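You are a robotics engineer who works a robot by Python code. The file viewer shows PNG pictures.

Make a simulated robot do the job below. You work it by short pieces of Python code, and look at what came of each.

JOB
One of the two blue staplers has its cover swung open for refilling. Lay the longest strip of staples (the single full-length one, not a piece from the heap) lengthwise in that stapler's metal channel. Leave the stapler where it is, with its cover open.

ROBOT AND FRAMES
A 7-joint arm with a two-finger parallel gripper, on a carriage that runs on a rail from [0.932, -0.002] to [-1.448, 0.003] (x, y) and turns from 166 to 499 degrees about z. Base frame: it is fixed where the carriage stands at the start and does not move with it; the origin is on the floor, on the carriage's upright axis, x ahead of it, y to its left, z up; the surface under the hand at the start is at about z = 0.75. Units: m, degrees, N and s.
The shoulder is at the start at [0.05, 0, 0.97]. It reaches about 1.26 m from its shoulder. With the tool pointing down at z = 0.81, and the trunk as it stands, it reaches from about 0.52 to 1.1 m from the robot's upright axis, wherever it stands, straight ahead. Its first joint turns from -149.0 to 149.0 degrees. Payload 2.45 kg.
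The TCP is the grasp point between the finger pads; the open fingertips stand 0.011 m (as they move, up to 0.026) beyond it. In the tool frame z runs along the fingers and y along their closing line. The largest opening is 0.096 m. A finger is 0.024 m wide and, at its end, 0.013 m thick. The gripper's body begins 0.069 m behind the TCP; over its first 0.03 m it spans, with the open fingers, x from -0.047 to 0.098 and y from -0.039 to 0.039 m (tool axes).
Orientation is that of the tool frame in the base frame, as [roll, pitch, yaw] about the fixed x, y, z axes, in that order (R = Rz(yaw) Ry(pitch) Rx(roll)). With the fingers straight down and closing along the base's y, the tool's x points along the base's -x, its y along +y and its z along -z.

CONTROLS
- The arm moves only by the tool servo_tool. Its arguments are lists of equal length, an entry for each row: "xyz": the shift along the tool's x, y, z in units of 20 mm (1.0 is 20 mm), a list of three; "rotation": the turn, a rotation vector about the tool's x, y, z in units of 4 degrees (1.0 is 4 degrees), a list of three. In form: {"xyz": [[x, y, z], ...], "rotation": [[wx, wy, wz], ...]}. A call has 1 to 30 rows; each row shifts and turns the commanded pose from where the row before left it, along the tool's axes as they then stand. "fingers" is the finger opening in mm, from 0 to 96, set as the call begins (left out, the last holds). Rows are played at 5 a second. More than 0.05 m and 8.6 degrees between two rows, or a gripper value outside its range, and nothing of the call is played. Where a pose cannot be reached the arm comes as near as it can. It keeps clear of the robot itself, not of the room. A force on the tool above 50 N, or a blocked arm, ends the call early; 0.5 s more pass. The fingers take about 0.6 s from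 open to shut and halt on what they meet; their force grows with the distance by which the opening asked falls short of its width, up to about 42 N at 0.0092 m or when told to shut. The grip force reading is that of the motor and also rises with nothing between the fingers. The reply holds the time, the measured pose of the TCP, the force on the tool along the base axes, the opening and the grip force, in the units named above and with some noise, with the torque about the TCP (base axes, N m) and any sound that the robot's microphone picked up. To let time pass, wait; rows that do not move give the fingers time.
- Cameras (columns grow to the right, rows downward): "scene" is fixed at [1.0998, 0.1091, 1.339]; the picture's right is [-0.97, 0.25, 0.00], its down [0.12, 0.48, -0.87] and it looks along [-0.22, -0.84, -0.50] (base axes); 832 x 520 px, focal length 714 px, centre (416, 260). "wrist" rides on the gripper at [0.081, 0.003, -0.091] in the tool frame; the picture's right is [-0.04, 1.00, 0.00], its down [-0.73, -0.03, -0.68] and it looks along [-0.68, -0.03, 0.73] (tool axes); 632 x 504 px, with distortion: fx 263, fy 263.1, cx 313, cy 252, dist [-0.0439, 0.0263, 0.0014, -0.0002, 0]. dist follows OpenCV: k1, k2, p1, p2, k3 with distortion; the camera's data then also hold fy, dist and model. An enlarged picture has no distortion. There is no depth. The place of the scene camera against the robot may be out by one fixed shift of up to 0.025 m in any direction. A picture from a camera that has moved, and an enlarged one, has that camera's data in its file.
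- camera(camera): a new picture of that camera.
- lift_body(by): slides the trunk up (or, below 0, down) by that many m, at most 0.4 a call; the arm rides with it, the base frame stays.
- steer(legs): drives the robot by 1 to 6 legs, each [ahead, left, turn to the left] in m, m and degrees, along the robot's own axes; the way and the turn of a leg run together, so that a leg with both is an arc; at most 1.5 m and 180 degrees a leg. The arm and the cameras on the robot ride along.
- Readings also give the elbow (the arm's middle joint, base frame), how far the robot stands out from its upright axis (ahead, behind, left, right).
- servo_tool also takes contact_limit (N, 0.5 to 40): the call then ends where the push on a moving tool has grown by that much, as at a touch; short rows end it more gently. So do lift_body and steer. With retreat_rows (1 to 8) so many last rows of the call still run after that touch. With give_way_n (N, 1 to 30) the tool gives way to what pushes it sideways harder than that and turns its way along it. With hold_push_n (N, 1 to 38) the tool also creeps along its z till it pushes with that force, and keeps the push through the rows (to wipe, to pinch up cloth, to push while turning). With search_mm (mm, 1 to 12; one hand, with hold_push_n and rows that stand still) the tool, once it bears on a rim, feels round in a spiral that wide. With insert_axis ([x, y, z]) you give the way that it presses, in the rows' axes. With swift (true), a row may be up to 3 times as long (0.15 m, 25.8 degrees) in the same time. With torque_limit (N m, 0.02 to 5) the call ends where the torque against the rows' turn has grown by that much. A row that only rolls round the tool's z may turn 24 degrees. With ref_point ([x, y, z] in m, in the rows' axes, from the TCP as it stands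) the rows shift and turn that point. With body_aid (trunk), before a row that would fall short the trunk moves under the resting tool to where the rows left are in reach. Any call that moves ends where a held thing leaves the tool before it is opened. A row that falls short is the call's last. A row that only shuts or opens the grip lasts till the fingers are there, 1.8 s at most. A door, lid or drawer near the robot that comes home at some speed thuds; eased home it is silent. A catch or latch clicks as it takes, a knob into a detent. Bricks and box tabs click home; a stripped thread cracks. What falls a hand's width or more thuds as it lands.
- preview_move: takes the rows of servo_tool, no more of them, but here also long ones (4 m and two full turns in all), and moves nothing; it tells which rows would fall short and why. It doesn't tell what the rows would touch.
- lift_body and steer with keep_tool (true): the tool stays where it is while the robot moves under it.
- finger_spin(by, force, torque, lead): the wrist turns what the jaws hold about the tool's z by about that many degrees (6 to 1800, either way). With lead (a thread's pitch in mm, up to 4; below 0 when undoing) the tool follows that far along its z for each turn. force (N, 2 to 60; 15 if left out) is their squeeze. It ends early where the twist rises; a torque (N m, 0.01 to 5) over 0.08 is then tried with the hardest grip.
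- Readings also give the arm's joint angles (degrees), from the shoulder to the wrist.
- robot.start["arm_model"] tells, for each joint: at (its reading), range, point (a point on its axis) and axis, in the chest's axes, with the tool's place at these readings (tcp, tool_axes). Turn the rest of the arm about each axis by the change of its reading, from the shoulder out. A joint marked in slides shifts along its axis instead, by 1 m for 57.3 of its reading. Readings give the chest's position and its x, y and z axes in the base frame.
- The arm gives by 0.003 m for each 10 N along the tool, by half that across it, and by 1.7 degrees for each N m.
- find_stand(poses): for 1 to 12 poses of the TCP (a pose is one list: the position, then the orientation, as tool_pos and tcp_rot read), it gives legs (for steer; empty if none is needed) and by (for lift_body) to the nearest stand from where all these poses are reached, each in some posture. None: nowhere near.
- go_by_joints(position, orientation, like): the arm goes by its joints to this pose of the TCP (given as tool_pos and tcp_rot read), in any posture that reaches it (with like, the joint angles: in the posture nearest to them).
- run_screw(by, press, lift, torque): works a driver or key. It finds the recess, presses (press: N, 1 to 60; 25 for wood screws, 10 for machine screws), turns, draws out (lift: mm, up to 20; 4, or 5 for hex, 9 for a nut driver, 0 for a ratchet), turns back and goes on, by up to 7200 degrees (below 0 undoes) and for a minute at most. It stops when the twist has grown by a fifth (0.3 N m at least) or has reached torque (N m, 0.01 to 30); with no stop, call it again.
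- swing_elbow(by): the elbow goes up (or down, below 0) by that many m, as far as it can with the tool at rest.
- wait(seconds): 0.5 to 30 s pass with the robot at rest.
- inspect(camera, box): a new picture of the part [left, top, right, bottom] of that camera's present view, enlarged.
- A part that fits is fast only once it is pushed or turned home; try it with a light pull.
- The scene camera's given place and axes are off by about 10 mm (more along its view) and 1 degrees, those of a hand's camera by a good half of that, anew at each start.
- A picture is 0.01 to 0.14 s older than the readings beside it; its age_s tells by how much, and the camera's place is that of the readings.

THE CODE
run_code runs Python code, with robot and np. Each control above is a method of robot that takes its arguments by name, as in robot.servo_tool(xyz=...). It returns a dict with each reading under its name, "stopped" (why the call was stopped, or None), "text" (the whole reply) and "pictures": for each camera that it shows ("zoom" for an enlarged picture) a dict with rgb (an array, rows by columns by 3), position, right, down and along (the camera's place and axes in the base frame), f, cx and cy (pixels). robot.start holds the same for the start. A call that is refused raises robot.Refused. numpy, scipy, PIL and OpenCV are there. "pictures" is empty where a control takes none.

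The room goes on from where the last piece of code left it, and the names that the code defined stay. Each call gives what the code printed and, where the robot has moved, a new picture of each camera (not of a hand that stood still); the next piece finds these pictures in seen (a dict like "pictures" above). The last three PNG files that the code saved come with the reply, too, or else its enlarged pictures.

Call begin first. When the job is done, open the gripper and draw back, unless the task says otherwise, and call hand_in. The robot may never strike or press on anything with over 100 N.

Request:
begin()

```text
The code runs in /workdir/runs/start0.
time: 0.0
tool_pos: [0.6245, -0.4343, 0.9811]
tcp_rot: [-180.0, 0.0, -180.0]
force: [-0.1, -0.7, -0.6]
moment: [0.0, 0.0, 0.0]
grip_width: 0.0962
finger_force: 0.0
joint angles: [37.0, 107.5, 8.3, 8.6, 0.0, -107.5, -37.0]
elbow: [0.5474, -0.3767, 1.1656]
trunk travel left (down, up): [-0.475, 0.235]
robot x, y, heading: [0.0018, 0.0013, 0.1]
stands out: [1.142, 1.658, 0.267, 0.503]
chest position: [0.0001, 0.0008, 0.9704]
chest axes: [[1.0, 0.0, 0.0], [0.0, 1.0, 0.0], [0.0, 0.0, 1.0]]
at 0 s; pictures: scene, wrist
```

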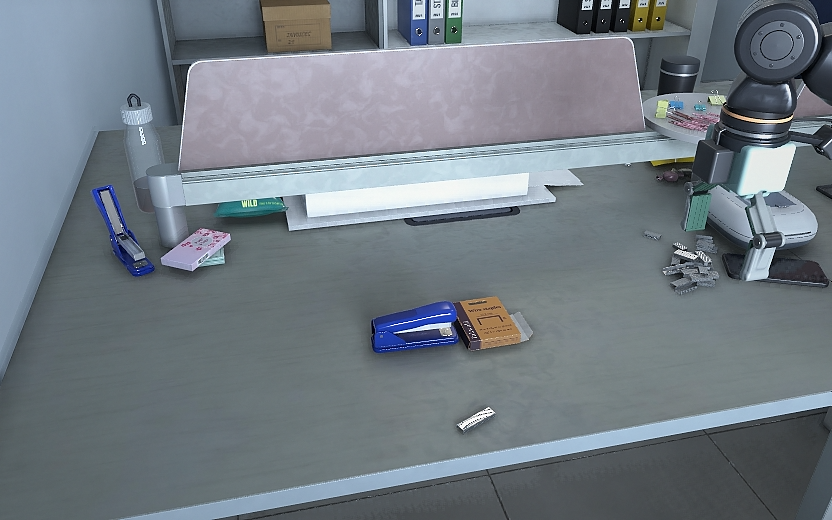

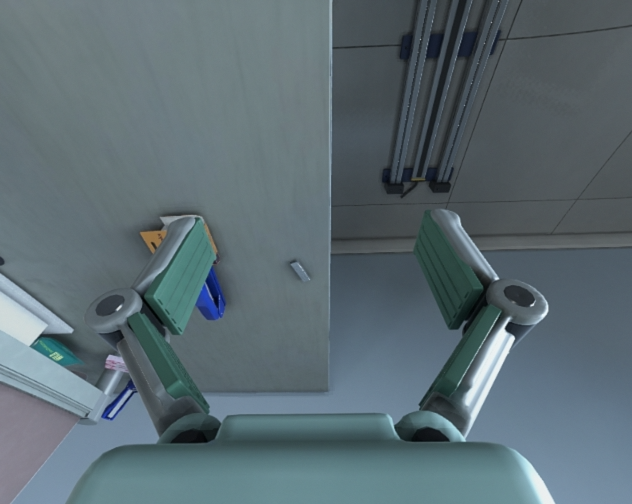

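```python
import json
from PIL import Image
print({k:(v if k!='pictures' else None) for k,v in robot.start.items()})
for n,p in robot.start['pictures'].items():
    print(n,{k:v for k,v in p.items() if k!='rgb'})
for i,b in enumerate([[60,160,240,290],[420,380,530,450],[620,210,760,310]]):
    r=robot.inspect(camera='scene',box=b)
    p=r['pictures']['zoom']
    print({k:v for k,v in p.items() if k!='rgb'}, p['rgb'].shape)
    Image.fromarray(p['rgb']).save(f'z{i}.png')
```

```text
{'stopped': None, 'text': 'time: 0.0\ntool_pos: [0.6245, -0.4343, 0.9811]\ntcp_rot: [-180.0, 0.0, -180.0]\nforce: [-0.1, -0.7, -0.6]\nmoment: [0.0, 0.0, 0.0]\ngrip_width: 0.0962\nfinger_force: 0.0\njoint angles: [37.0, 107.5, 8.3, 8.6, 0.0, -107.5, -37.0]\nelbow: [0.5474, -0.3767, 1.1656]\ntrunk travel left (down, up): [-0.475, 0.235]\nrobot x, y, heading: [0.0018, 0.0013, 0.1]\nstands out: [1.142, 1.658, 0.267, 0.503]\nchest position: [0.0001, 0.0008, 0.9704]\nchest axes: [[1.0, 0.0, 0.0], [0.0, 1.0, 0.0], [0.0, 0.0, 1.0]]', 'time': 0.0, 'tool_pos': [0.6245, -0.4343, 0.9811], 'tcp_rot': [-180.0, 0.0, -180.0], 'force': [-0.1, -0.7, -0.6], 'moment': [0.0, 0.0, 0.0], 'grip_width': 0.0962, 'finger_force': 0.0, 'joint angles': [37.0, 107.5, 8.3, 8.6, 0.0, -107.5, -37.0], 'elbow': [0.5474, -0.3767, 1.1656], 'trunk travel left (down, up)': [-0.475, 0.235], 'robot x, y, heading': [0.0018, 0.0013, 0.1], 'stands out': [1.142, 1.658, 0.267, 0.503], 'chest position': [0.0001, 0.0008, 0.9704], 'chest axes': [[1.0, 0.0, 0.0], [0.0, 1.0, 0.0], [0.0, 0.0, 1.0]], 'pictures': None, 'arm_model': {'at': [37.03, 107.49, 8.29, 8.63, -0.01, -107.48, -37.03], 'range': [[-147.0, 147.0], [38.0, 138.0], [0.0, 17.0], [0.0, 17.0], [-164.0, 164.0], [-115.0, 115.0], [-172.0, 172.0]], 'point': [[0.05, 0.0, -0.13], [0.05, 0.0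, 0.0], [0.4191, -0.2784, 0.1456], [0.549, -0.3765, 0.1969], [0.549, -0.3765, 0.1969], [0.6252, -0.4339, 0.227], [0.6252, -0.4339, 0.162]], 'axis': [[0.0, 0.0, -1.0], [-0.6022, -0.7983, 0.0], [0.7614, -0.5744, 0.3005], [0.7614, -0.5744, 0.3005], [0.7614, -0.5744, 0.3005], [-0.6023, -0.7983, 0.0001], [0.0, -0.0001, -1.0]], 'slides': [False, False, True, True, False, False, False], 'tcp': [0.6252, -0.4339, 0.0104], 'tool_axes': [[-1.0, 0.0, 0.0], [0.0, 1.0, -0.0001], [0.0, -0.0001, -1.0]]}}
scene {'position': array([1.0998, 0.1091, 1.339 ]), 'right': array([-0.9677,  0.252 ,  0.    ]), 'down': array([ 0.1249,  0.4798, -0.8684]), 'along': array([-0.2188, -0.8404, -0.4958]), 'f': 714.3, 'cx': 416.0, 'cy': 260.0, 'age_s': 0.032}
wrist {'position': array([ 0.5444, -0.4312,  1.0703]), 'right': array([3.970e-02, 9.992e-01, 5.000e-04]), 'down': array([ 0.7337, -0.0295,  0.6789]), 'along': array([ 0.6783, -0.0267, -0.7343]), 'f': 263.0, 'cx': 313.0, 'cy': 252.0, 'fy': 263.1, 'dist': array([-0.0439,  0.0263,  0.0014, -0.0002,  0.    ]), 'model': 'radial', 'age_s': 0.034}
{'position': array([1.0998, 0.1091, 1.339 ]), 'right': array([-0.9677,  0.252 ,  0.    ]), 'down': array([ 0.1249,  0.4798, -0.8684]), 'along': array([-0.2188, -0.8404, -0.4958]), 'f': 2857.4, 'cx': 1480.0, 'cy': 400.0, 'age_s': 0.032} (520, 832, 3)
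{'position': array([1.0998, 0.1091, 1.339 ]), 'right': array([-0.9677,  0.252 ,  0.    ]), 'down': array([ 0.1249,  0.4798, -0.8684]), 'along': array([-0.2188, -0.8404, -0.4958]), 'f': 5306.6, 'cx': -22.3, 'cy': -891.4, 'age_s': 0.032} (520, 832, 3)
{'position': array([1.0998, 0.1091, 1.339 ]), 'right': array([-0.9677,  0.252 ,  0.    ]), 'down': array([ 0.1249,  0.4798, -0.8684]), 'along': array([-0.2188, -0.8404, -0.4958]), 'f': 3714.6, 'cx': -1008.8, 'cy': 260.0, 'age_s': 0.032} (520, 832, 3)
at 0 s; pictures: z0.png, z1.png, z2.png
```

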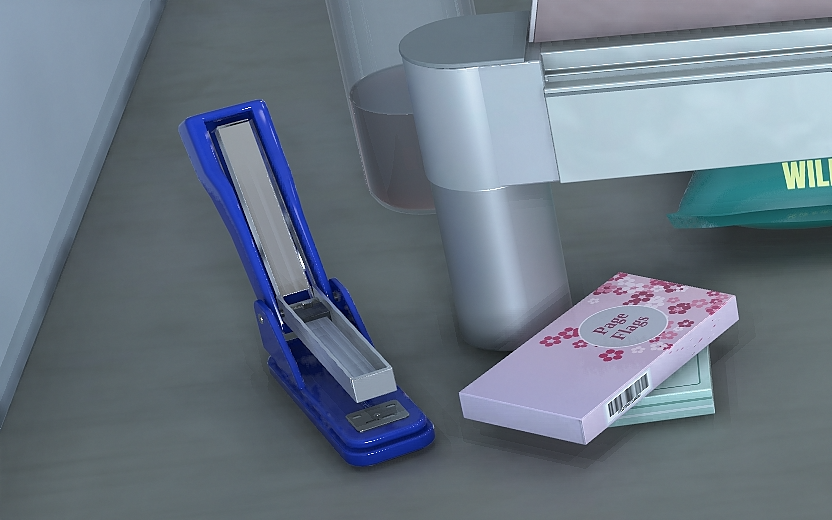

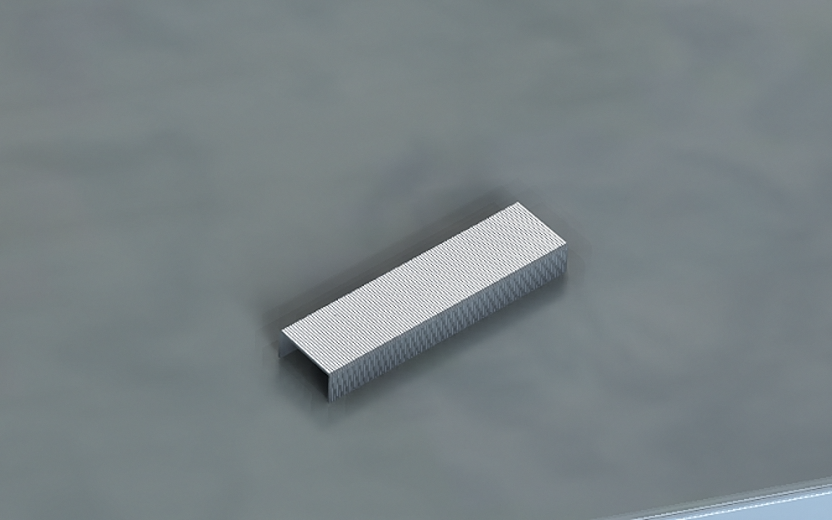

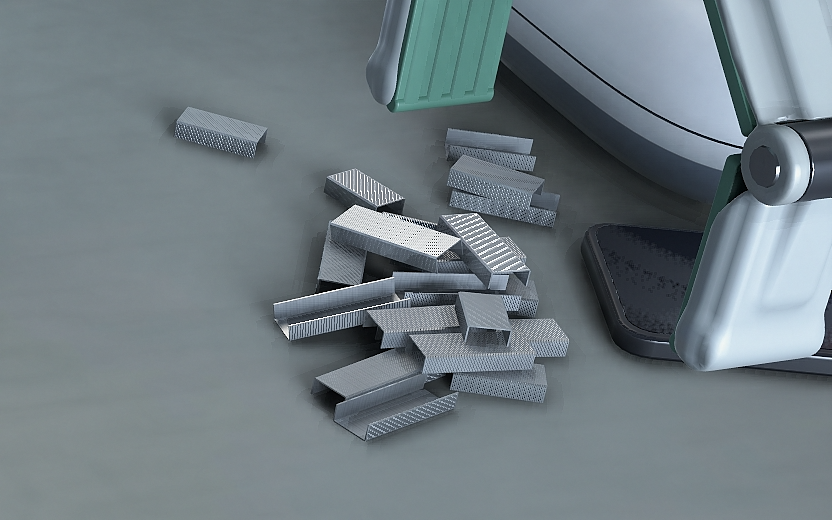

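```python
import cv2
from scipy.spatial.transform import Rotation as Rot
def ray(p,u,v):
    if 'dist' in p and p['dist'] is not None:
        K=np.array([[p['f'],0,p['cx']],[0,p.get('fy',p['f']),p['cy']],[0,0,1]])
        x,y=cv2.undistortPointsIter(np.array([[[u,v]]],float),K,np.array(p['dist']),None,None,(3,50,1e-9))[0,0]
    else:
        x=(u-p['cx'])/p['f'];y=(v-p['cy'])/p.get('fy',p['f'])
    d=np.array(p['along'])+x*np.array(p['right'])+y*np.array(p['down'])
    return np.array(p['position']),d/np.linalg.norm(d)
def onz(p,u,v,z):
    o,d=ray(p,u,v); return o+d*(z-o[2])/d[2]
def proj(p,X):
    X=np.atleast_2d(X)-np.array(p['position'])
    c=np.stack([X@p['right'],X@p['down'],X@p['along']],1)
    if 'dist' in p and p['dist'] is not None:
        K=np.array([[p['f'],0,p['cx']],[0,p.get('fy',p['f']),p['cy']],[0,0,1]])
        return cv2.projectPoints(c,np.zeros(3),np.zeros(3),K,np.array(p['dist']))[0][:,0]
    return np.stack([p['cx']+p['f']*c[:,0]/c[:,2],p['cy']+p['f']*c[:,1]/c[:,2]],1)
np.set_printoptions(precision=4,suppress=True,linewidth=150)
S=robot.start['pictures']['scene']
z0=dict(S,f=2857.4,cx=1480.0,cy=400.0); z1=dict(S,f=5306.6,cx=-22.3,cy=-891.4); z2=dict(S,f=3714.6,cx=-1008.8,cy=260)
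print('strip top')
c=[onz(z1,u,v,0.756) for u,v in [(282,330),(330,374),(567,243),(518,202)]]
print(np.array(c)); print(np.linalg.norm(c[0]-c[1]),np.linalg.norm(c[1]-c[2]))
print('stapler base',onz(z0,352,468,0.75),onz(z0,435,440,0.75),onz(z0,268,372,0.75))
for z in [0.77,0.78,0.79]: print('channel',[onz(z0,u,v,z) for u,v in [(352,378),(391,367),(283,310),(320,298)]])
print('post',onz(z0,510,340,0.75))
print('table',[onz(S,u,v,0.75) for u,v in [(130,518),(830,392),(2,380),(98,131)]])
print('heap',onz(S,690,270,0.75),'closed stapler',onz(S,410,345,0.75))
W=robot.start['pictures']['wrist']
print(onz(W,300,270,0.756), onz(W,120,405,0.76))
```

```text
strip top
[[ 0.894  -0.4905  0.756 ]
 [ 0.8897 -0.4792  0.756 ]
 [ 0.8435 -0.4982  0.756 ]
 [ 0.8478 -0.5095  0.756 ]]
0.012119095880875463 0.04997918135622119
stapler base [ 1.2893 -0.9498  0.75  ] [ 1.2585 -0.9645  0.75  ] [ 1.33   -1.0416  0.75  ]
channel [array([ 1.2886, -0.9886,  0.77  ]), array([ 1.2738, -0.9943,  0.77  ]), array([ 1.3217, -1.0583,  0.77  ]), array([ 1.3074, -1.0659,  0.77  ])]
channel [array([ 1.2852, -0.9693,  0.78  ]), array([ 1.2708, -0.9749,  0.78  ]), array([ 1.3178, -1.0378,  0.78  ]), array([ 1.3038, -1.0453,  0.78  ])]
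channel [array([ 1.2819, -0.95  ,  0.79  ]), array([ 1.2677, -0.9555,  0.79  ]), array([ 1.3139, -1.0172,  0.79  ]), array([ 1.3001, -1.0246,  0.79  ])]
post [ 1.2319 -1.0453  0.75  ]
table [array([ 1.2554, -0.4497,  0.75  ]), array([ 0.4208, -0.4345,  0.75  ]), array([ 1.433 , -0.7224,  0.75  ]), array([ 1.429 , -1.6967,  0.75  ])]
heap [ 0.4177 -0.7455  0.75  ] closed stapler [ 0.9073 -0.663   0.75  ]
[ 0.8764 -0.4669  0.756 ] [ 1.5484 -1.164   0.76  ]
at 0 s; pictures: none, as the robot has not moved
```

```python
def Rm(rpy): return Rot.from_euler('xyz',rpy,degrees=True).as_matrix()
def rpy(R): return Rot.from_matrix(R).as_euler('xyz',degrees=True).tolist()
def Rdown(xang,tilt=0):
    # tool x heading xang (deg), tool z down; tilt about tool y (positive: z swings toward tool +x)
    a=np.radians(xang); x=np.array([np.cos(a),np.sin(a),0]); z=np.array([0,0,-1.]); y=np.cross(z,x)
    return np.stack([x,y,z],1)@Rot.from_euler('y',tilt,degrees=True).as_matrix()
P1=[0.869,-0.49,0.77]+rpy(Rdown(202)); P2=[1.295,-1.005,0.80]+rpy(Rdown(115)); P3=[1.295,-1.005,0.90]+rpy(Rdown(115))
for ps in ([P1],[P2,P3],[P1,P2,P3]):
    print(robot.find_stand(poses=ps)['text'])
```

```text
legs: [[0.15, -0.0003, 0.0]]
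by: 0.0
legs: None
by: None
legs: None
by: None
at 0 s; pictures: scene, wrist
```

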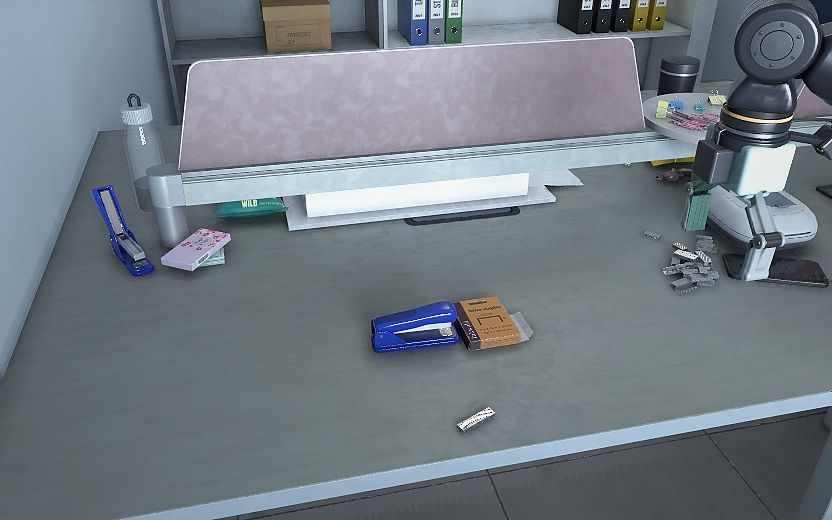

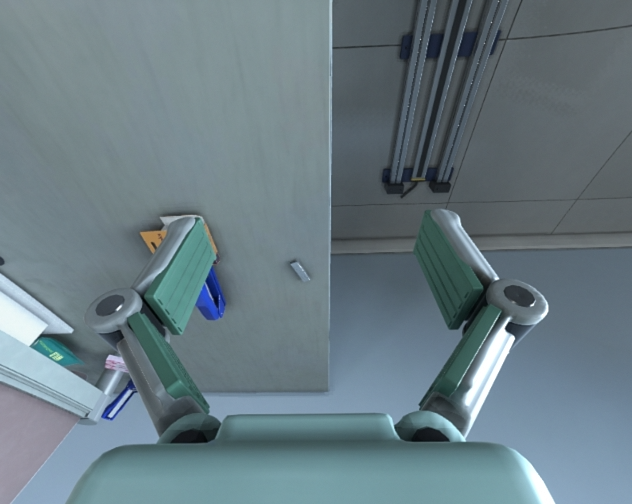

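```python
for pos in ([1.295,-1.005,0.80],[1.28,-0.97,0.80],[1.26,-0.93,0.80],[1.2,-0.85,0.8]):
  for t in (0,-10,-20,-30):
    print(pos,t,robot.find_stand(poses=[pos+rpy(Rdown(115,t))])['text'].replace('\n',' '))
```

```text
[1.295, -1.005, 0.8] 0 legs: None by: None
[1.295, -1.005, 0.8] -10 legs: [[0.9296, -0.0019, 0.0], [0.0, 0.0, -60.0]] by: 0.0
[1.295, -1.005, 0.8] -20 legs: [[0.9296, -0.0019, 0.0]] by: 0.0
[1.295, -1.005, 0.8] -30 legs: [[0.9296, -0.0019, 0.0]] by: 0.0
[1.28, -0.97, 0.8] 0 legs: [[0.9296, -0.0019, 0.0], [0.0, 0.0, -60.0]] by: 0.0
[1.28, -0.97, 0.8] -10 legs: [[0.9296, -0.0019, 0.0]] by: 0.0
[1.28, -0.97, 0.8] -20 legs: [[0.9296, -0.0019, 0.0]] by: 0.0
[1.28, -0.97, 0.8] -30 legs: [[0.9296, -0.0019, 0.0]] by: 0.0
[1.26, -0.93, 0.8] 0 legs: [[0.9296, -0.0019, 0.0]] by: 0.0
[1.26, -0.93, 0.8] -10 legs: [[0.9296, -0.0019, 0.0]] by: 0.0
[1.26, -0.93, 0.8] -20 legs: [[0.9296, -0.0019, 0.0]] by: 0.0
[1.26, -0.93, 0.8] -30 legs: [[0.9296, -0.0019, 0.0]] by: 0.0
[1.2, -0.85, 0.8] 0 legs: [[0.9296, -0.0019, 0.0]] by: 0.0
[1.2, -0.85, 0.8] -10 legs: [[0.9296, -0.0019, 0.0]] by: 0.0
[1.2, -0.85, 0.8] -20 legs: [[0.827, -0.0017, 0.0]] by: 0.0
[1.2, -0.85, 0.8] -30 legs: [[0.75, -0.0016, 0.0]] by: 0.0
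at 0 s; pictures: scene, wrist
```

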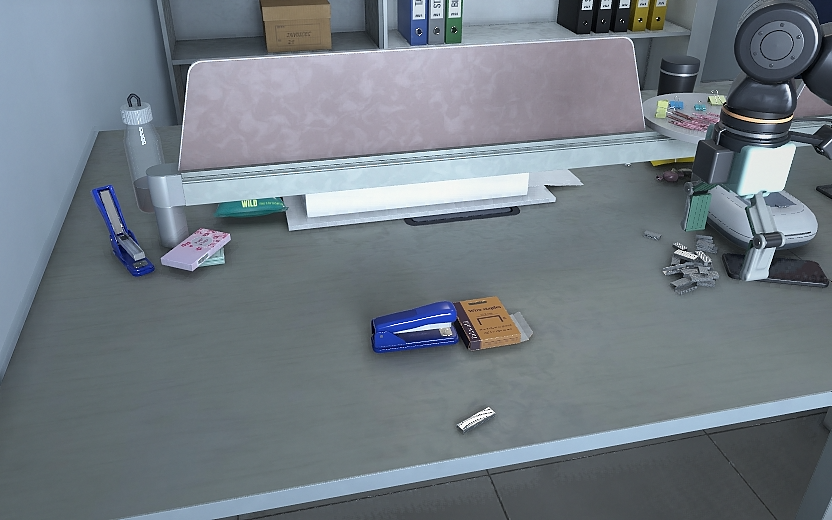

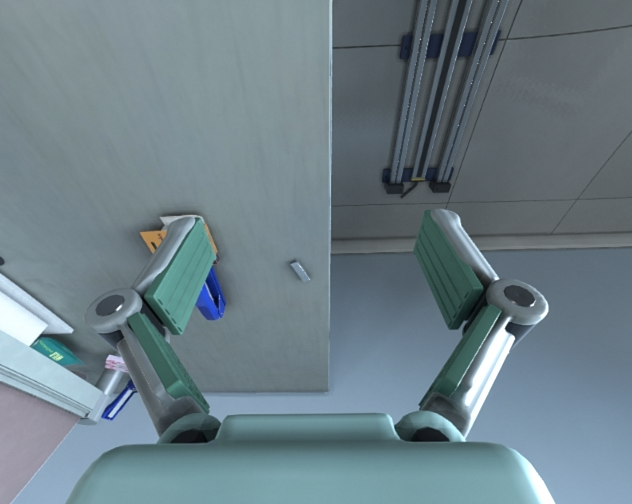

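```python
state={'r':robot.start}
def upd(r):
    state['r']=r; return r
def cur():
    r=state['r']; return np.array(r['tool_pos']),Rm(r['tcp_rot'])
def brief(r):
    print({k:r.get(k) for k in ['time','stopped','tool_pos','tcp_rot','force','moment','grip_width','finger_force','joint angles','robot x, y, heading']})
def rows_to(p0,R0,p1,R1,step=0.02,astep=4,nmin=1):
    rv=Rot.from_matrix(R0.T@R1).as_rotvec()
    n=int(max(nmin,np.ceil(np.linalg.norm(p1-p0)/step),np.ceil(np.degrees(np.linalg.norm(rv))/astep)))
    xyz=[];rot=[];R=R0.copy()
    for i in range(n):
        xyz.append((R.T@((p1-p0)/n)/0.02).tolist()); rot.append((np.degrees(rv)/n/4).tolist())
        R=R@Rot.from_rotvec(rv/n).as_matrix()
    return xyz,rot
def move(p1,R1=None,step=0.02,astep=4,hold=0,verbose=True,**kw):
    p0,R0=cur(); p1=np.array(p1,float)
    if R1 is None: R1=R0
    xyz,rot=rows_to(p0,R0,p1,R1,step,astep)
    xyz+= [[0,0,0]]*hold; rot+=[[0,0,0]]*hold
    for i in range(0,len(xyz),30):
        r=upd(robot.servo_tool(xyz=xyz[i:i+30],rotation=rot[i:i+30],**kw))
        if r['stopped']: break
    if verbose: brief(r)
    return r
r=upd(robot.steer(legs=[[0.35,0,0]])); print(r['text'])
r=move([1.02,-0.66,0.98],Rdown(150))
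print(r['text'])
```

```text
time: 2.4
tool_pos: [0.9804, -0.433, 0.9806]
tcp_rot: [179.9, 0.0, -179.7]
force: [0.0, -0.6, 0.2]
moment: [0.0, 0.01, -0.03]
grip_width: 0.0962
finger_force: 0.0
joint angles: [37.0, 107.5, 8.3, 8.6, 0.0, -107.5, -37.0]
elbow: [0.9031, -0.3758, 1.1653]
trunk travel left (down, up): [-0.475, 0.235]
robot x, y, heading: [0.3548, -0.0018, 0.0]
stands out: [0.789, 2.013, 0.266, 0.504]
chest position: [0.3541, -0.0005, 0.9697]
chest axes: [[1.0, 0.0036, 0.0], [-0.0036, 1.0, 0.0001], [0.0, -0.0001, 1.0]]
{'time': 5.5, 'stopped': None, 'tool_pos': [1.0202, -0.6588, 0.9827], 'tcp_rot': [-179.8, -0.2, 150.2], 'force': [0.3, -0.5, 0.5], 'moment': [0.02, 0.02, -0.02], 'grip_width': 0.0962, 'finger_force': 0.0, 'joint angles': [47.1, 104.2, 13.3, 13.6, -0.3, -104.3, -17.1], 'robot x, y, heading': [0.3533, 0.0008, 0.3]}
time: 5.5
tool_pos: [1.0202, -0.6588, 0.9827]
tcp_rot: [-179.8, -0.2, 150.2]
force: [0.3, -0.5, 0.5]
moment: [0.02, 0.02, -0.02]
grip_width: 0.0962
finger_force: 0.0
joint angles: [47.1, 104.2, 13.3, 13.6, -0.3, -104.3, -17.1]
elbow: [0.9538, -0.5885, 1.1743]
joints allow a turn about the tool's z of: [190.0, -150.0]
trunk travel left (down, up): [-0.475, 0.235]
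robot x, y, heading: [0.3533, 0.0008, 0.3]
stands out: [0.788, 2.013, 0.267, 0.725]
chest position: [0.356, -0.0002, 0.9711]
chest axes: [[1.0, 0.0036, 0.0], [-0.0036, 1.0, 0.0001], [0.0, -0.0001, 1.0]]
at 5 s; pictures: scene, wrist
```

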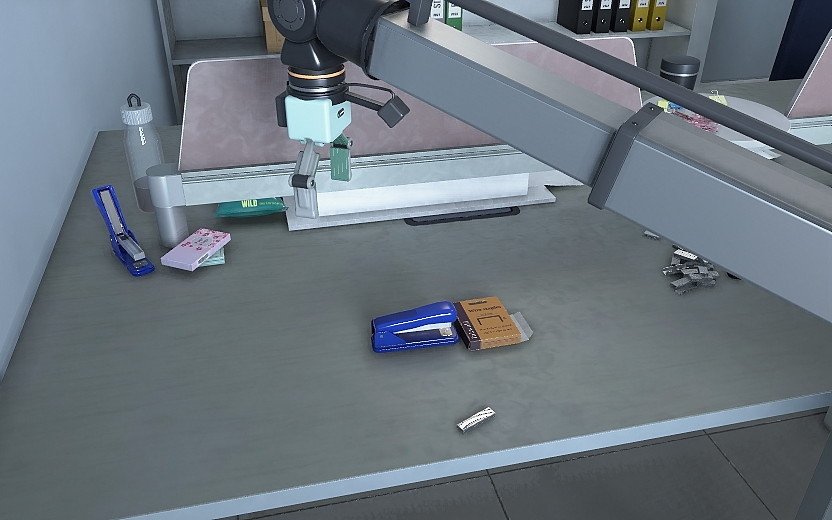

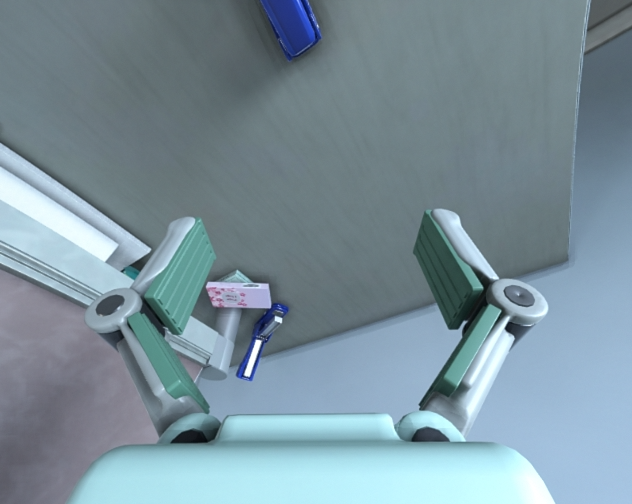

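```python
r=upd(robot.steer(legs=[[0.575,0,0]],keep_tool=True)); print(r['text'])
r=upd(robot.steer(legs=[[0,0,-68]],keep_tool=True)); print(r['text'])
```

```text
time: 17.3
tool_pos: [1.0056, -0.6603, 0.9825]
tcp_rot: [-179.8, -0.1, 149.7]
force: [0.5, 0.5, 0.8]
moment: [0.02, 0.0, 0.0]
grip_width: 0.0962
finger_force: 0.1
joint angles: [86.6, 109.2, 6.7, 6.9, -0.2, -109.0, -56.6]
elbow: [1.0035, -0.5676, 1.1645]
trunk travel left (down, up): [-0.475, 0.235]
robot x, y, heading: [0.9208, -0.0005, -0.0]
stands out: [0.222, 2.578, 0.267, 0.721]
chest position: [0.9204, -0.0011, 0.9699]
chest axes: [[1.0, -0.0029, 0.0], [0.0029, 1.0, 0.0], [0.0, 0.0, 1.0]]
time: 27.2
tool_pos: [1.0115, -0.6591, 0.9821]
tcp_rot: [-179.7, -0.1, 150.2]
force: [0.3, 0.4, -0.2]
moment: [-0.02, 0.0, 0.01]
grip_width: 0.0962
finger_force: 0.0
joint angles: [15.5, 110.5, 5.5, 5.7, -0.3, -110.2, -53.4]
elbow: [0.9997, -0.565, 1.1644]
trunk travel left (down, up): [-0.475, 0.235]
robot x, y, heading: [0.9175, 0.002, -67.8]
stands out: [0.69, 1.098, 0.267, 2.429]
chest position: [0.9205, -0.0011, 0.9699]
chest axes: [[0.3804, -0.9248, 0.0], [0.9248, 0.3804, 0.0], [0.0, 0.0, 1.0]]
at 27 s; pictures: scene, wrist
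```

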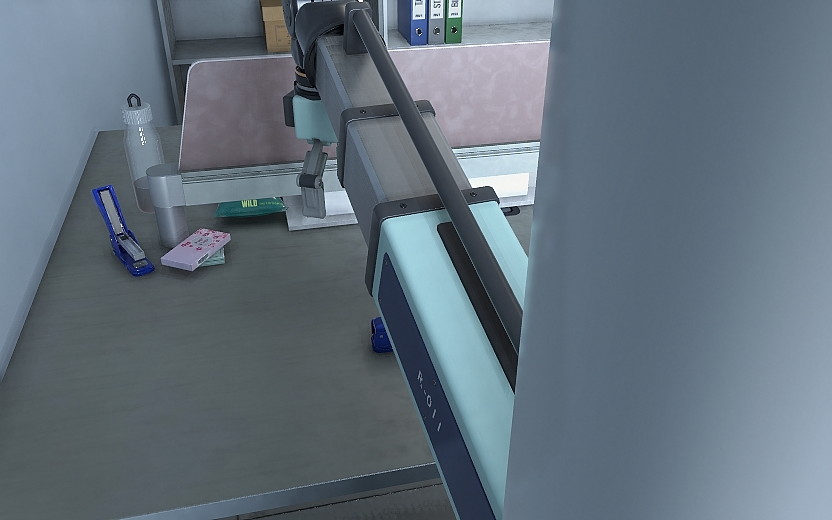

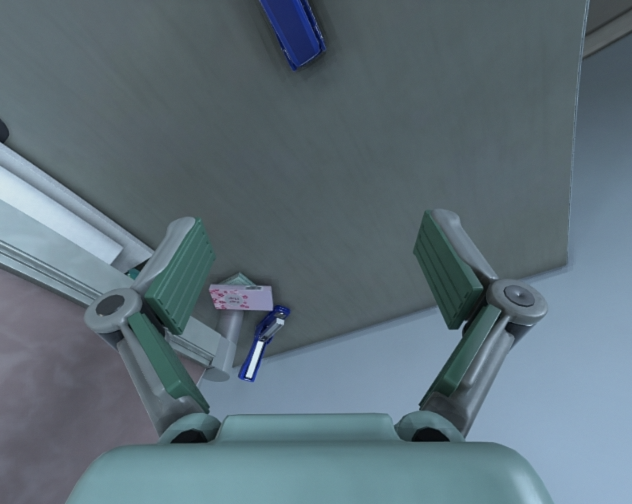

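```python
views={}
def zoom(box,name=None,cam='wrist'):
    r=robot.inspect(camera=cam,box=[int(round(b)) for b in box]); p=r['pictures']['zoom']
    p=dict(p); p['tp'],p['tR']=cur()
    if name:
        Image.fromarray(p['rgb']).save(name+'.png'); views[name]=p
    return p
r=move([1.22,-0.85,0.90],Rdown(116),hold=2)
print(r['text'])
w=robot.camera(camera='wrist')['pictures']['wrist']
print(proj(w,[[1.285,-0.99,0.78]]))
```

```text
{'time': 30.8, 'stopped': None, 'tool_pos': [1.2196, -0.8499, 0.9005], 'tcp_rot': [-180.0, -0.3, 116.2], 'force': [0.2, 0.9, 0.1], 'moment': [-0.03, 0.0, 0.0], 'grip_width': 0.0962, 'finger_force': 0.0, 'joint angles': [3.0, 99.8, 11.4, 11.6, -0.2, -100.1, -6.9], 'robot x, y, heading': [0.9174, 0.002, -67.8]}
time: 30.8
tool_pos: [1.2196, -0.8499, 0.9005]
tcp_rot: [-180.0, -0.3, 116.2]
force: [0.2, 0.9, 0.1]
mean force: [0.3, -0.41, -0.32]
moment: [-0.03, 0.0, 0.0]
grip_width: 0.0962
finger_force: 0.0
joint angles: [3.0, 99.8, 11.4, 11.6, -0.2, -100.1, -6.9]
elbow: [1.1874, -0.7529, 1.0984]
joints allow a turn about the tool's z of: [170.0, -160.0]
trunk travel left (down, up): [-0.475, 0.235]
robot x, y, heading: [0.9174, 0.002, -67.8]
stands out: [0.946, 1.098, 0.267, 2.429]
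chest position: [0.9204, -0.0011, 0.9699]
chest axes: [[0.3804, -0.9248, 0.0], [0.9248, 0.3804, 0.0], [0.0, 0.0, 1.0]]
[[315.5567 277.4851]]
at 31 s; pictures: scene, wrist
```

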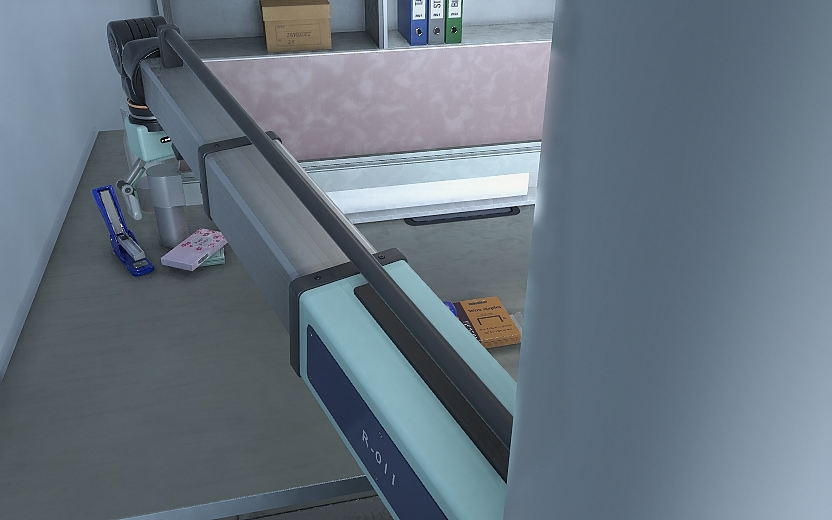

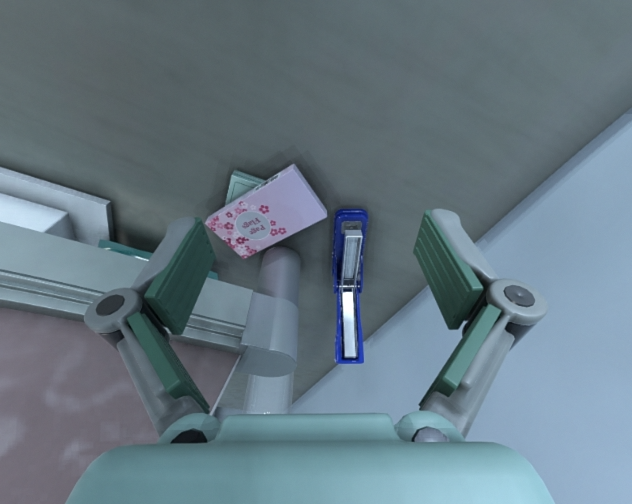

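```python
p=zoom([290,200,416,305],'a1')
print({k:v for k,v in p.items() if k!='rgb'},p['rgb'].shape)
r=move([1.27,-0.83,0.88],Rdown(116),hold=2)
w=robot.camera(camera='wrist')['pictures']['wrist']
X=onz(views['a1'],316,250,0.785); print(X)
u,v=proj(w,X)[0]
p=zoom([u-63,v-52,u+63,v+52],'a2')
```

```text
{'position': array([ 1.1873, -0.7756,  0.9921]), 'right': array([ 0.9141,  0.4055, -0.0033]), 'down': array([ 0.3011, -0.6734,  0.6753]), 'along': array([ 0.2716, -0.6182, -0.7376]), 'f': 1253.3, 'cx': 123.3, 'cy': 250.1, 'age_s': 0.049, 'tp': array([ 1.2196, -0.8499,  0.9005]), 'tR': array([[-0.4415,  0.8973, -0.0023],
       [ 0.8972,  0.4415,  0.0047],
       [ 0.0052, -0.    , -1.    ]])} (504, 632, 3)
{'time': 31.9, 'stopped': None, 'tool_pos': [1.2695, -0.829, 0.8804], 'tcp_rot': [-179.8, 0.5, 115.8], 'force': [0.7, -0.1, -0.3], 'moment': [0.01, 0.01, 0.0], 'grip_width': 0.0962, 'finger_force': 0.0, 'joint angles': [-0.6, 98.5, 11.3, 11.5, -0.1, -98.1, -2.7], 'robot x, y, heading': [0.9175, 0.002, -67.8]}
[ 1.3029 -0.9315  0.785 ]
at 32 s; pictures: scene, wrist, a1.png, a2.png
```

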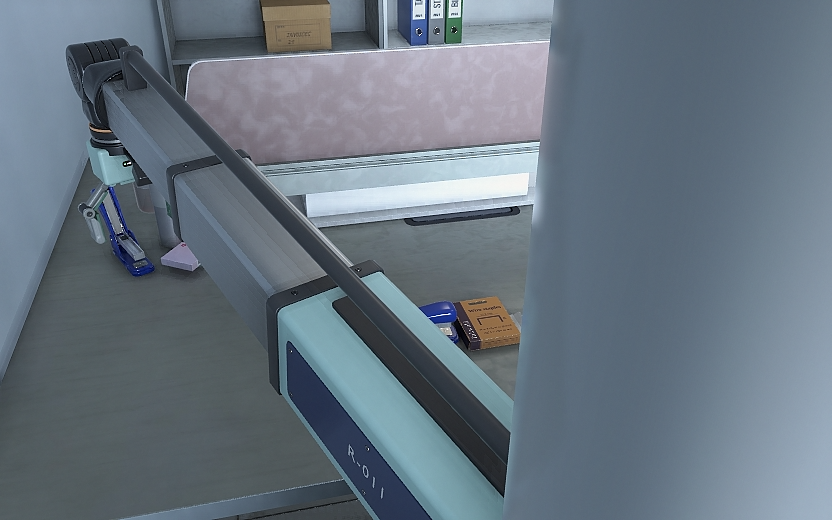

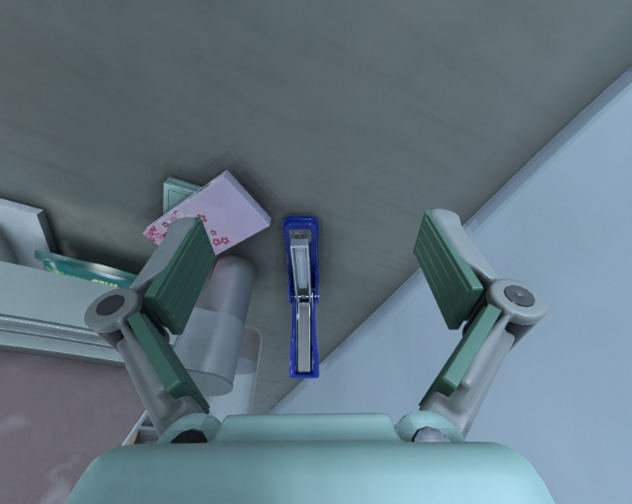

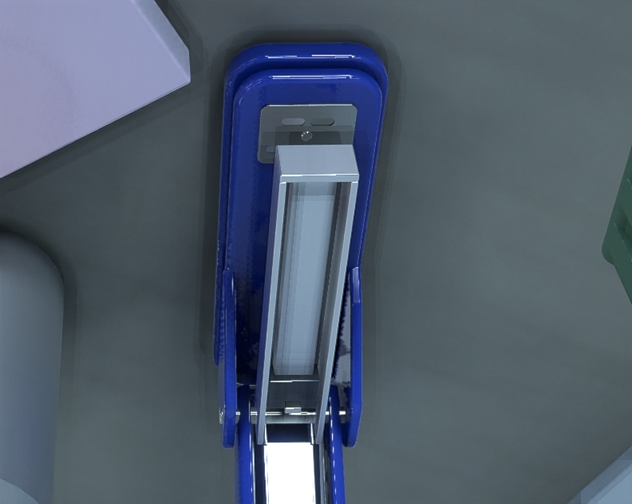

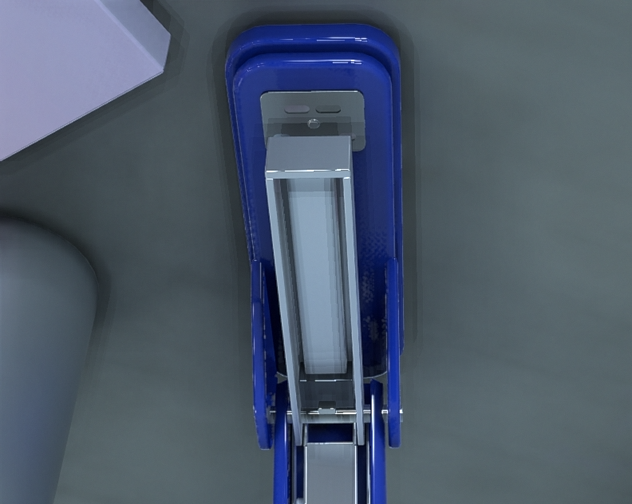

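```python
def tri(obs):
    A=np.zeros((3,3));b=np.zeros(3);rs=[]
    for p,u,v in obs:
        o,d=ray(p,u,v);M=np.eye(3)-np.outer(d,d);A+=M;b+=M@o;rs.append((o,M))
    X=np.linalg.solve(A,b)
    return X,[round(1000*np.linalg.norm(M@(X-o)),2) for o,M in rs]
a1,a2=views['a1'],views['a2']
for n,q1,q2 in [('FL',(280,177),(265,171)),('FR',(358,176),(350,170)),('FLb',(276,146),(267,138)),('FRb',(352,145),(350,137)),('RL',(260,444),(298,445)),('RR',(319,444),(361,445)),('rivet',(307,135),(314,124)),('railL',(274,375),(305,374)),('railR',(313,375),(347,374))]:
    print(n,tri([(a1,*q1),(a2,*q2)]))
w2=seen['wrist']
w1=dict(w2,position=a1['position'],right=a1['right'],down=a1['down'],along=a1['along'])
print('cover top',tri([(w1,349,362),(w2,305,377)]))
print('post top',tri([(w1,270,362),(w2,205,383)]))
```

```text
FL (array([ 1.2862, -0.9175,  0.7828]), [np.float64(0.3), np.float64(0.3)])
FR (array([ 1.3016, -0.9107,  0.7825]), [np.float64(0.22), np.float64(0.22)])
FLb (array([ 1.2856, -0.9164,  0.7739]), [np.float64(0.09), np.float64(0.09)])
FRb (array([ 1.301 , -0.9098,  0.7733]), [np.float64(0.0), np.float64(0.0)])
RL (array([ 1.3243, -0.998 ,  0.7842]), [np.float64(0.18), np.float64(0.18)])
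RR (array([ 1.3384, -0.9917,  0.7842]), [np.float64(0.13), np.float64(0.13)])
rivet (array([ 1.2963, -0.9189,  0.7615]), [np.float64(0.05), np.float64(0.05)])
railL (array([ 1.318 , -0.9779,  0.7788]), [np.float64(0.13), np.float64(0.13)])
railR (array([ 1.3272, -0.974 ,  0.7787]), [np.float64(0.08), np.float64(0.08)])
cover top (array([ 1.3553, -1.0464,  0.8471]), [np.float64(0.45), np.float64(0.45)])
post top (array([ 1.2474, -1.0102,  0.8825]), [np.float64(0.2), np.float64(0.2)])
at 32 s; pictures: none, as the robot has not moved
```

```python
for i in range(4):
    r=robot.wait(seconds=0.5); w=robot.camera(camera='wrist')['pictures']['wrist']
    print(r['tool_pos'],r['tcp_rot'],w['position'],w['right'],w['along'])
upd(r)
r=move([1.285,-0.895,0.85],Rdown(114.8),hold=3,fingers=40)
C=np.array([1.311,-0.951,0.783])
def zoomat(X,name,half=63):
    w=robot.camera(camera='wrist')['pictures']['wrist']
    u,v=proj(w,X)[0]
    return zoom([u-half,v-half*504/632,u+half,v+half*504/632],name)
p=zoomat(C,'a3',85)
```

```text
[1.2697, -0.8289, 0.8804] [-179.9, 0.5, 115.8] [ 1.2393 -0.7545  0.9693] [0.9174 0.3979 0.0008] [ 0.2731 -0.6282 -0.7285]
[1.2697, -0.829, 0.8804] [-179.9, 0.5, 115.8] [ 1.2392 -0.7545  0.9694] [0.9174 0.3979 0.0008] [ 0.2731 -0.6282 -0.7285]
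[1.2696, -0.829, 0.8804] [-179.9, 0.5, 115.8] [ 1.2392 -0.7545  0.9694] [0.9174 0.3979 0.0008] [ 0.2731 -0.6282 -0.7285]
[1.2697, -0.829, 0.8804] [-179.9, 0.5, 115.8] [ 1.2392 -0.7545  0.9694] [0.9174 0.3979 0.0008] [ 0.2731 -0.6282 -0.7285]
{'time': 35.4, 'stopped': None, 'tool_pos': [1.2859, -0.8971, 0.8486], 'tcp_rot': [-179.9, -0.3, 114.7], 'force': [0.0, 0.2, -0.4], 'moment': [0.0, -0.02, 0.02], 'grip_width': 0.0402, 'finger_force': 0.0, 'joint angles': [0.1, 95.9, 13.2, 13.4, -0.1, -96.3, -2.4], 'robot x, y, heading': [0.9175, 0.0019, -67.8]}
at 35 s; pictures: scene, wrist, a3.png
```

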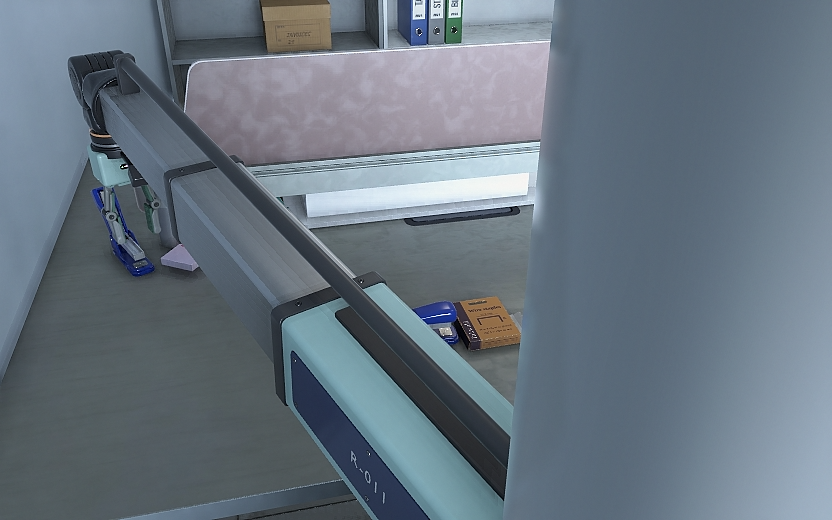

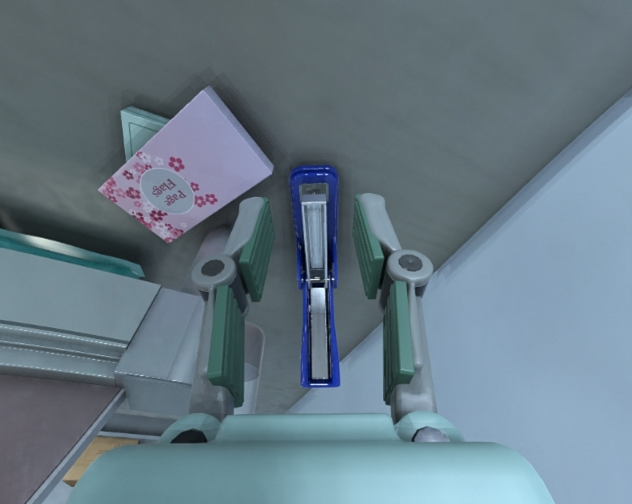

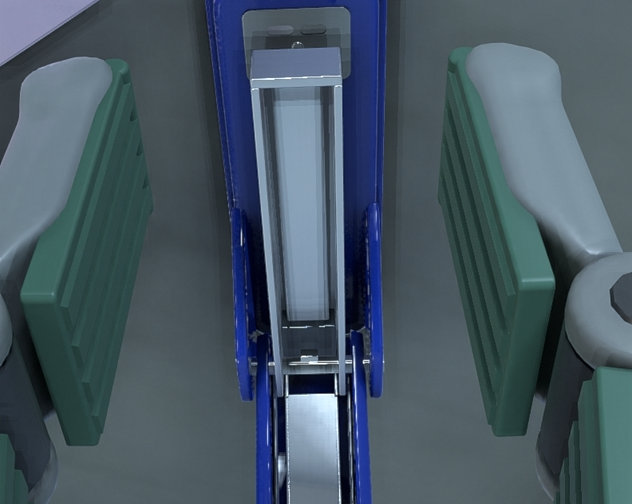

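```python
r=move([1.305,-0.938,0.842],Rdown(114.8),hold=3,step=0.01)
p=zoomat(C,'a4',95)
Image.fromarray(robot.camera(camera='wrist')['pictures']['wrist']['rgb']).save('w4.png')
p=zoom([40,20,260,290],'s4',cam='scene')
```

```text
{'time': 37.1, 'stopped': None, 'tool_pos': [1.3033, -0.9366, 0.8421], 'tcp_rot': [179.7, 0.1, 114.7], 'force': [-0.5, 0.2, -0.7], 'moment': [0.02, 0.02, 0.01], 'grip_width': 0.0402, 'finger_force': 0.1, 'joint angles': [0.1, 95.3, 14.4, 14.5, 0.3, -95.4, -2.3], 'robot x, y, heading': [0.9175, 0.002, -67.8]}
at 37 s; pictures: scene, wrist, a4.png, w4.png, s4.png
```

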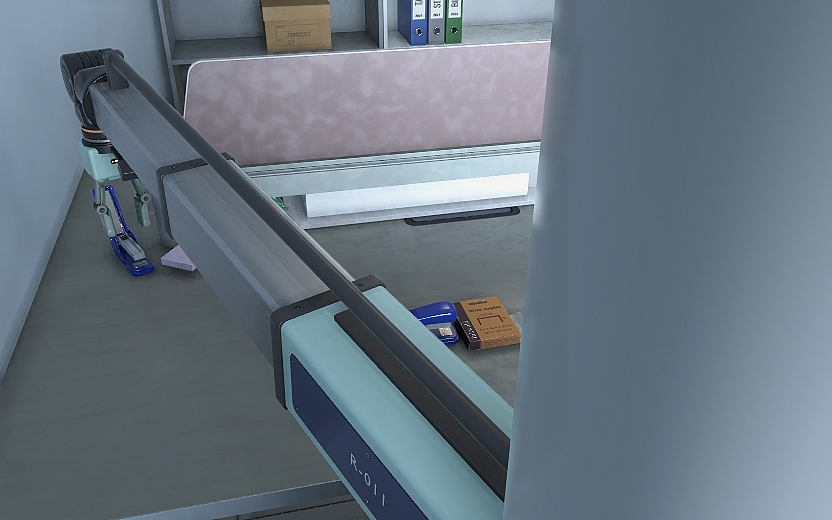

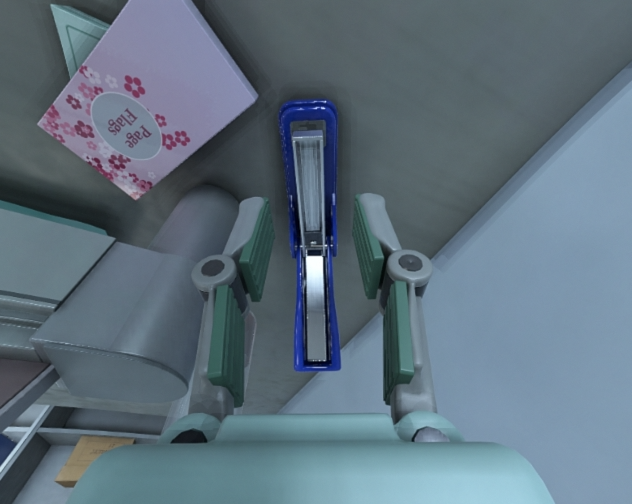

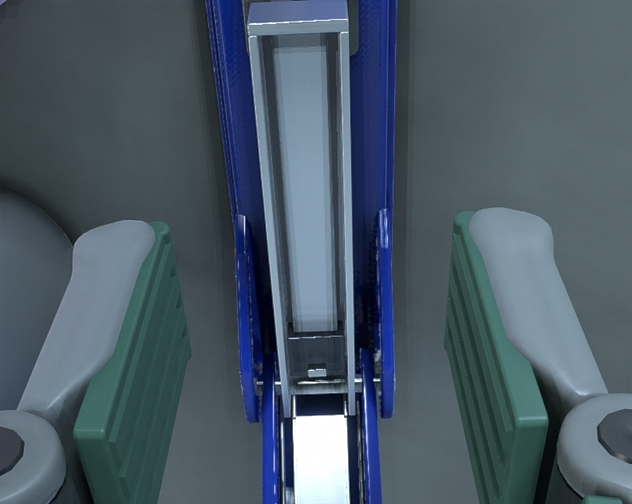

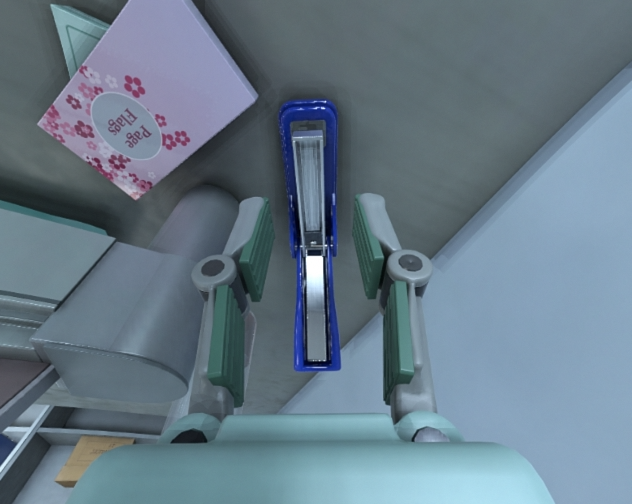

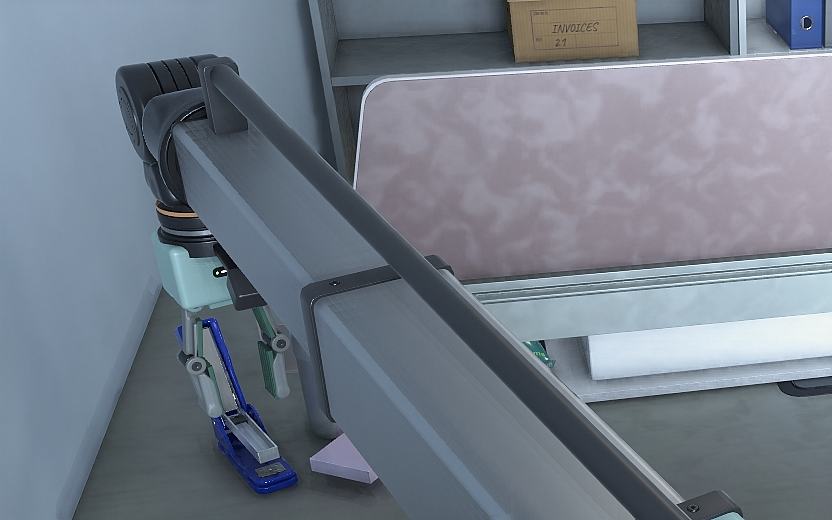

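```python
r=move([1.28,-0.88,0.86],Rdown(114.8),hold=0,step=0.015,verbose=False)
r=move([1.235,-0.895,0.85],Rdown(145),hold=3,fingers=70)
p=zoomat(C+[0,0,-0.002],'a5',70)
r=move([1.325,-0.86,0.85],Rdown(85),hold=3)
p=zoomat(C+[0,0,-0.002],'a6',70)
```

```text
{'time': 40.9, 'stopped': None, 'tool_pos': [1.2347, -0.8937, 0.8523], 'tcp_rot': [-179.7, -0.3, 145.0], 'force': [0.2, 0.2, -0.4], 'moment': [-0.02, -0.01, -0.02], 'grip_width': 0.0703, 'finger_force': 0.1, 'joint angles': [2.9, 96.2, 12.6, 12.7, -0.4, -96.4, -35.6], 'robot x, y, heading': [0.9175, 0.002, -67.8]}
{'time': 44.8, 'stopped': None, 'tool_pos': [1.3274, -0.8603, 0.8494], 'tcp_rot': [-180.0, -0.1, 84.9], 'force': [-0.5, 0.0, -0.6], 'moment': [0.0, 0.02, -0.02], 'grip_width': 0.0703, 'finger_force': 0.1, 'joint angles': [-3.2, 96.1, 12.7, 12.9, 0.1, -96.2, 30.7], 'robot x, y, heading': [0.9175, 0.002, -67.8]}
at 45 s; pictures: scene, wrist, a5.png, a6.png
```

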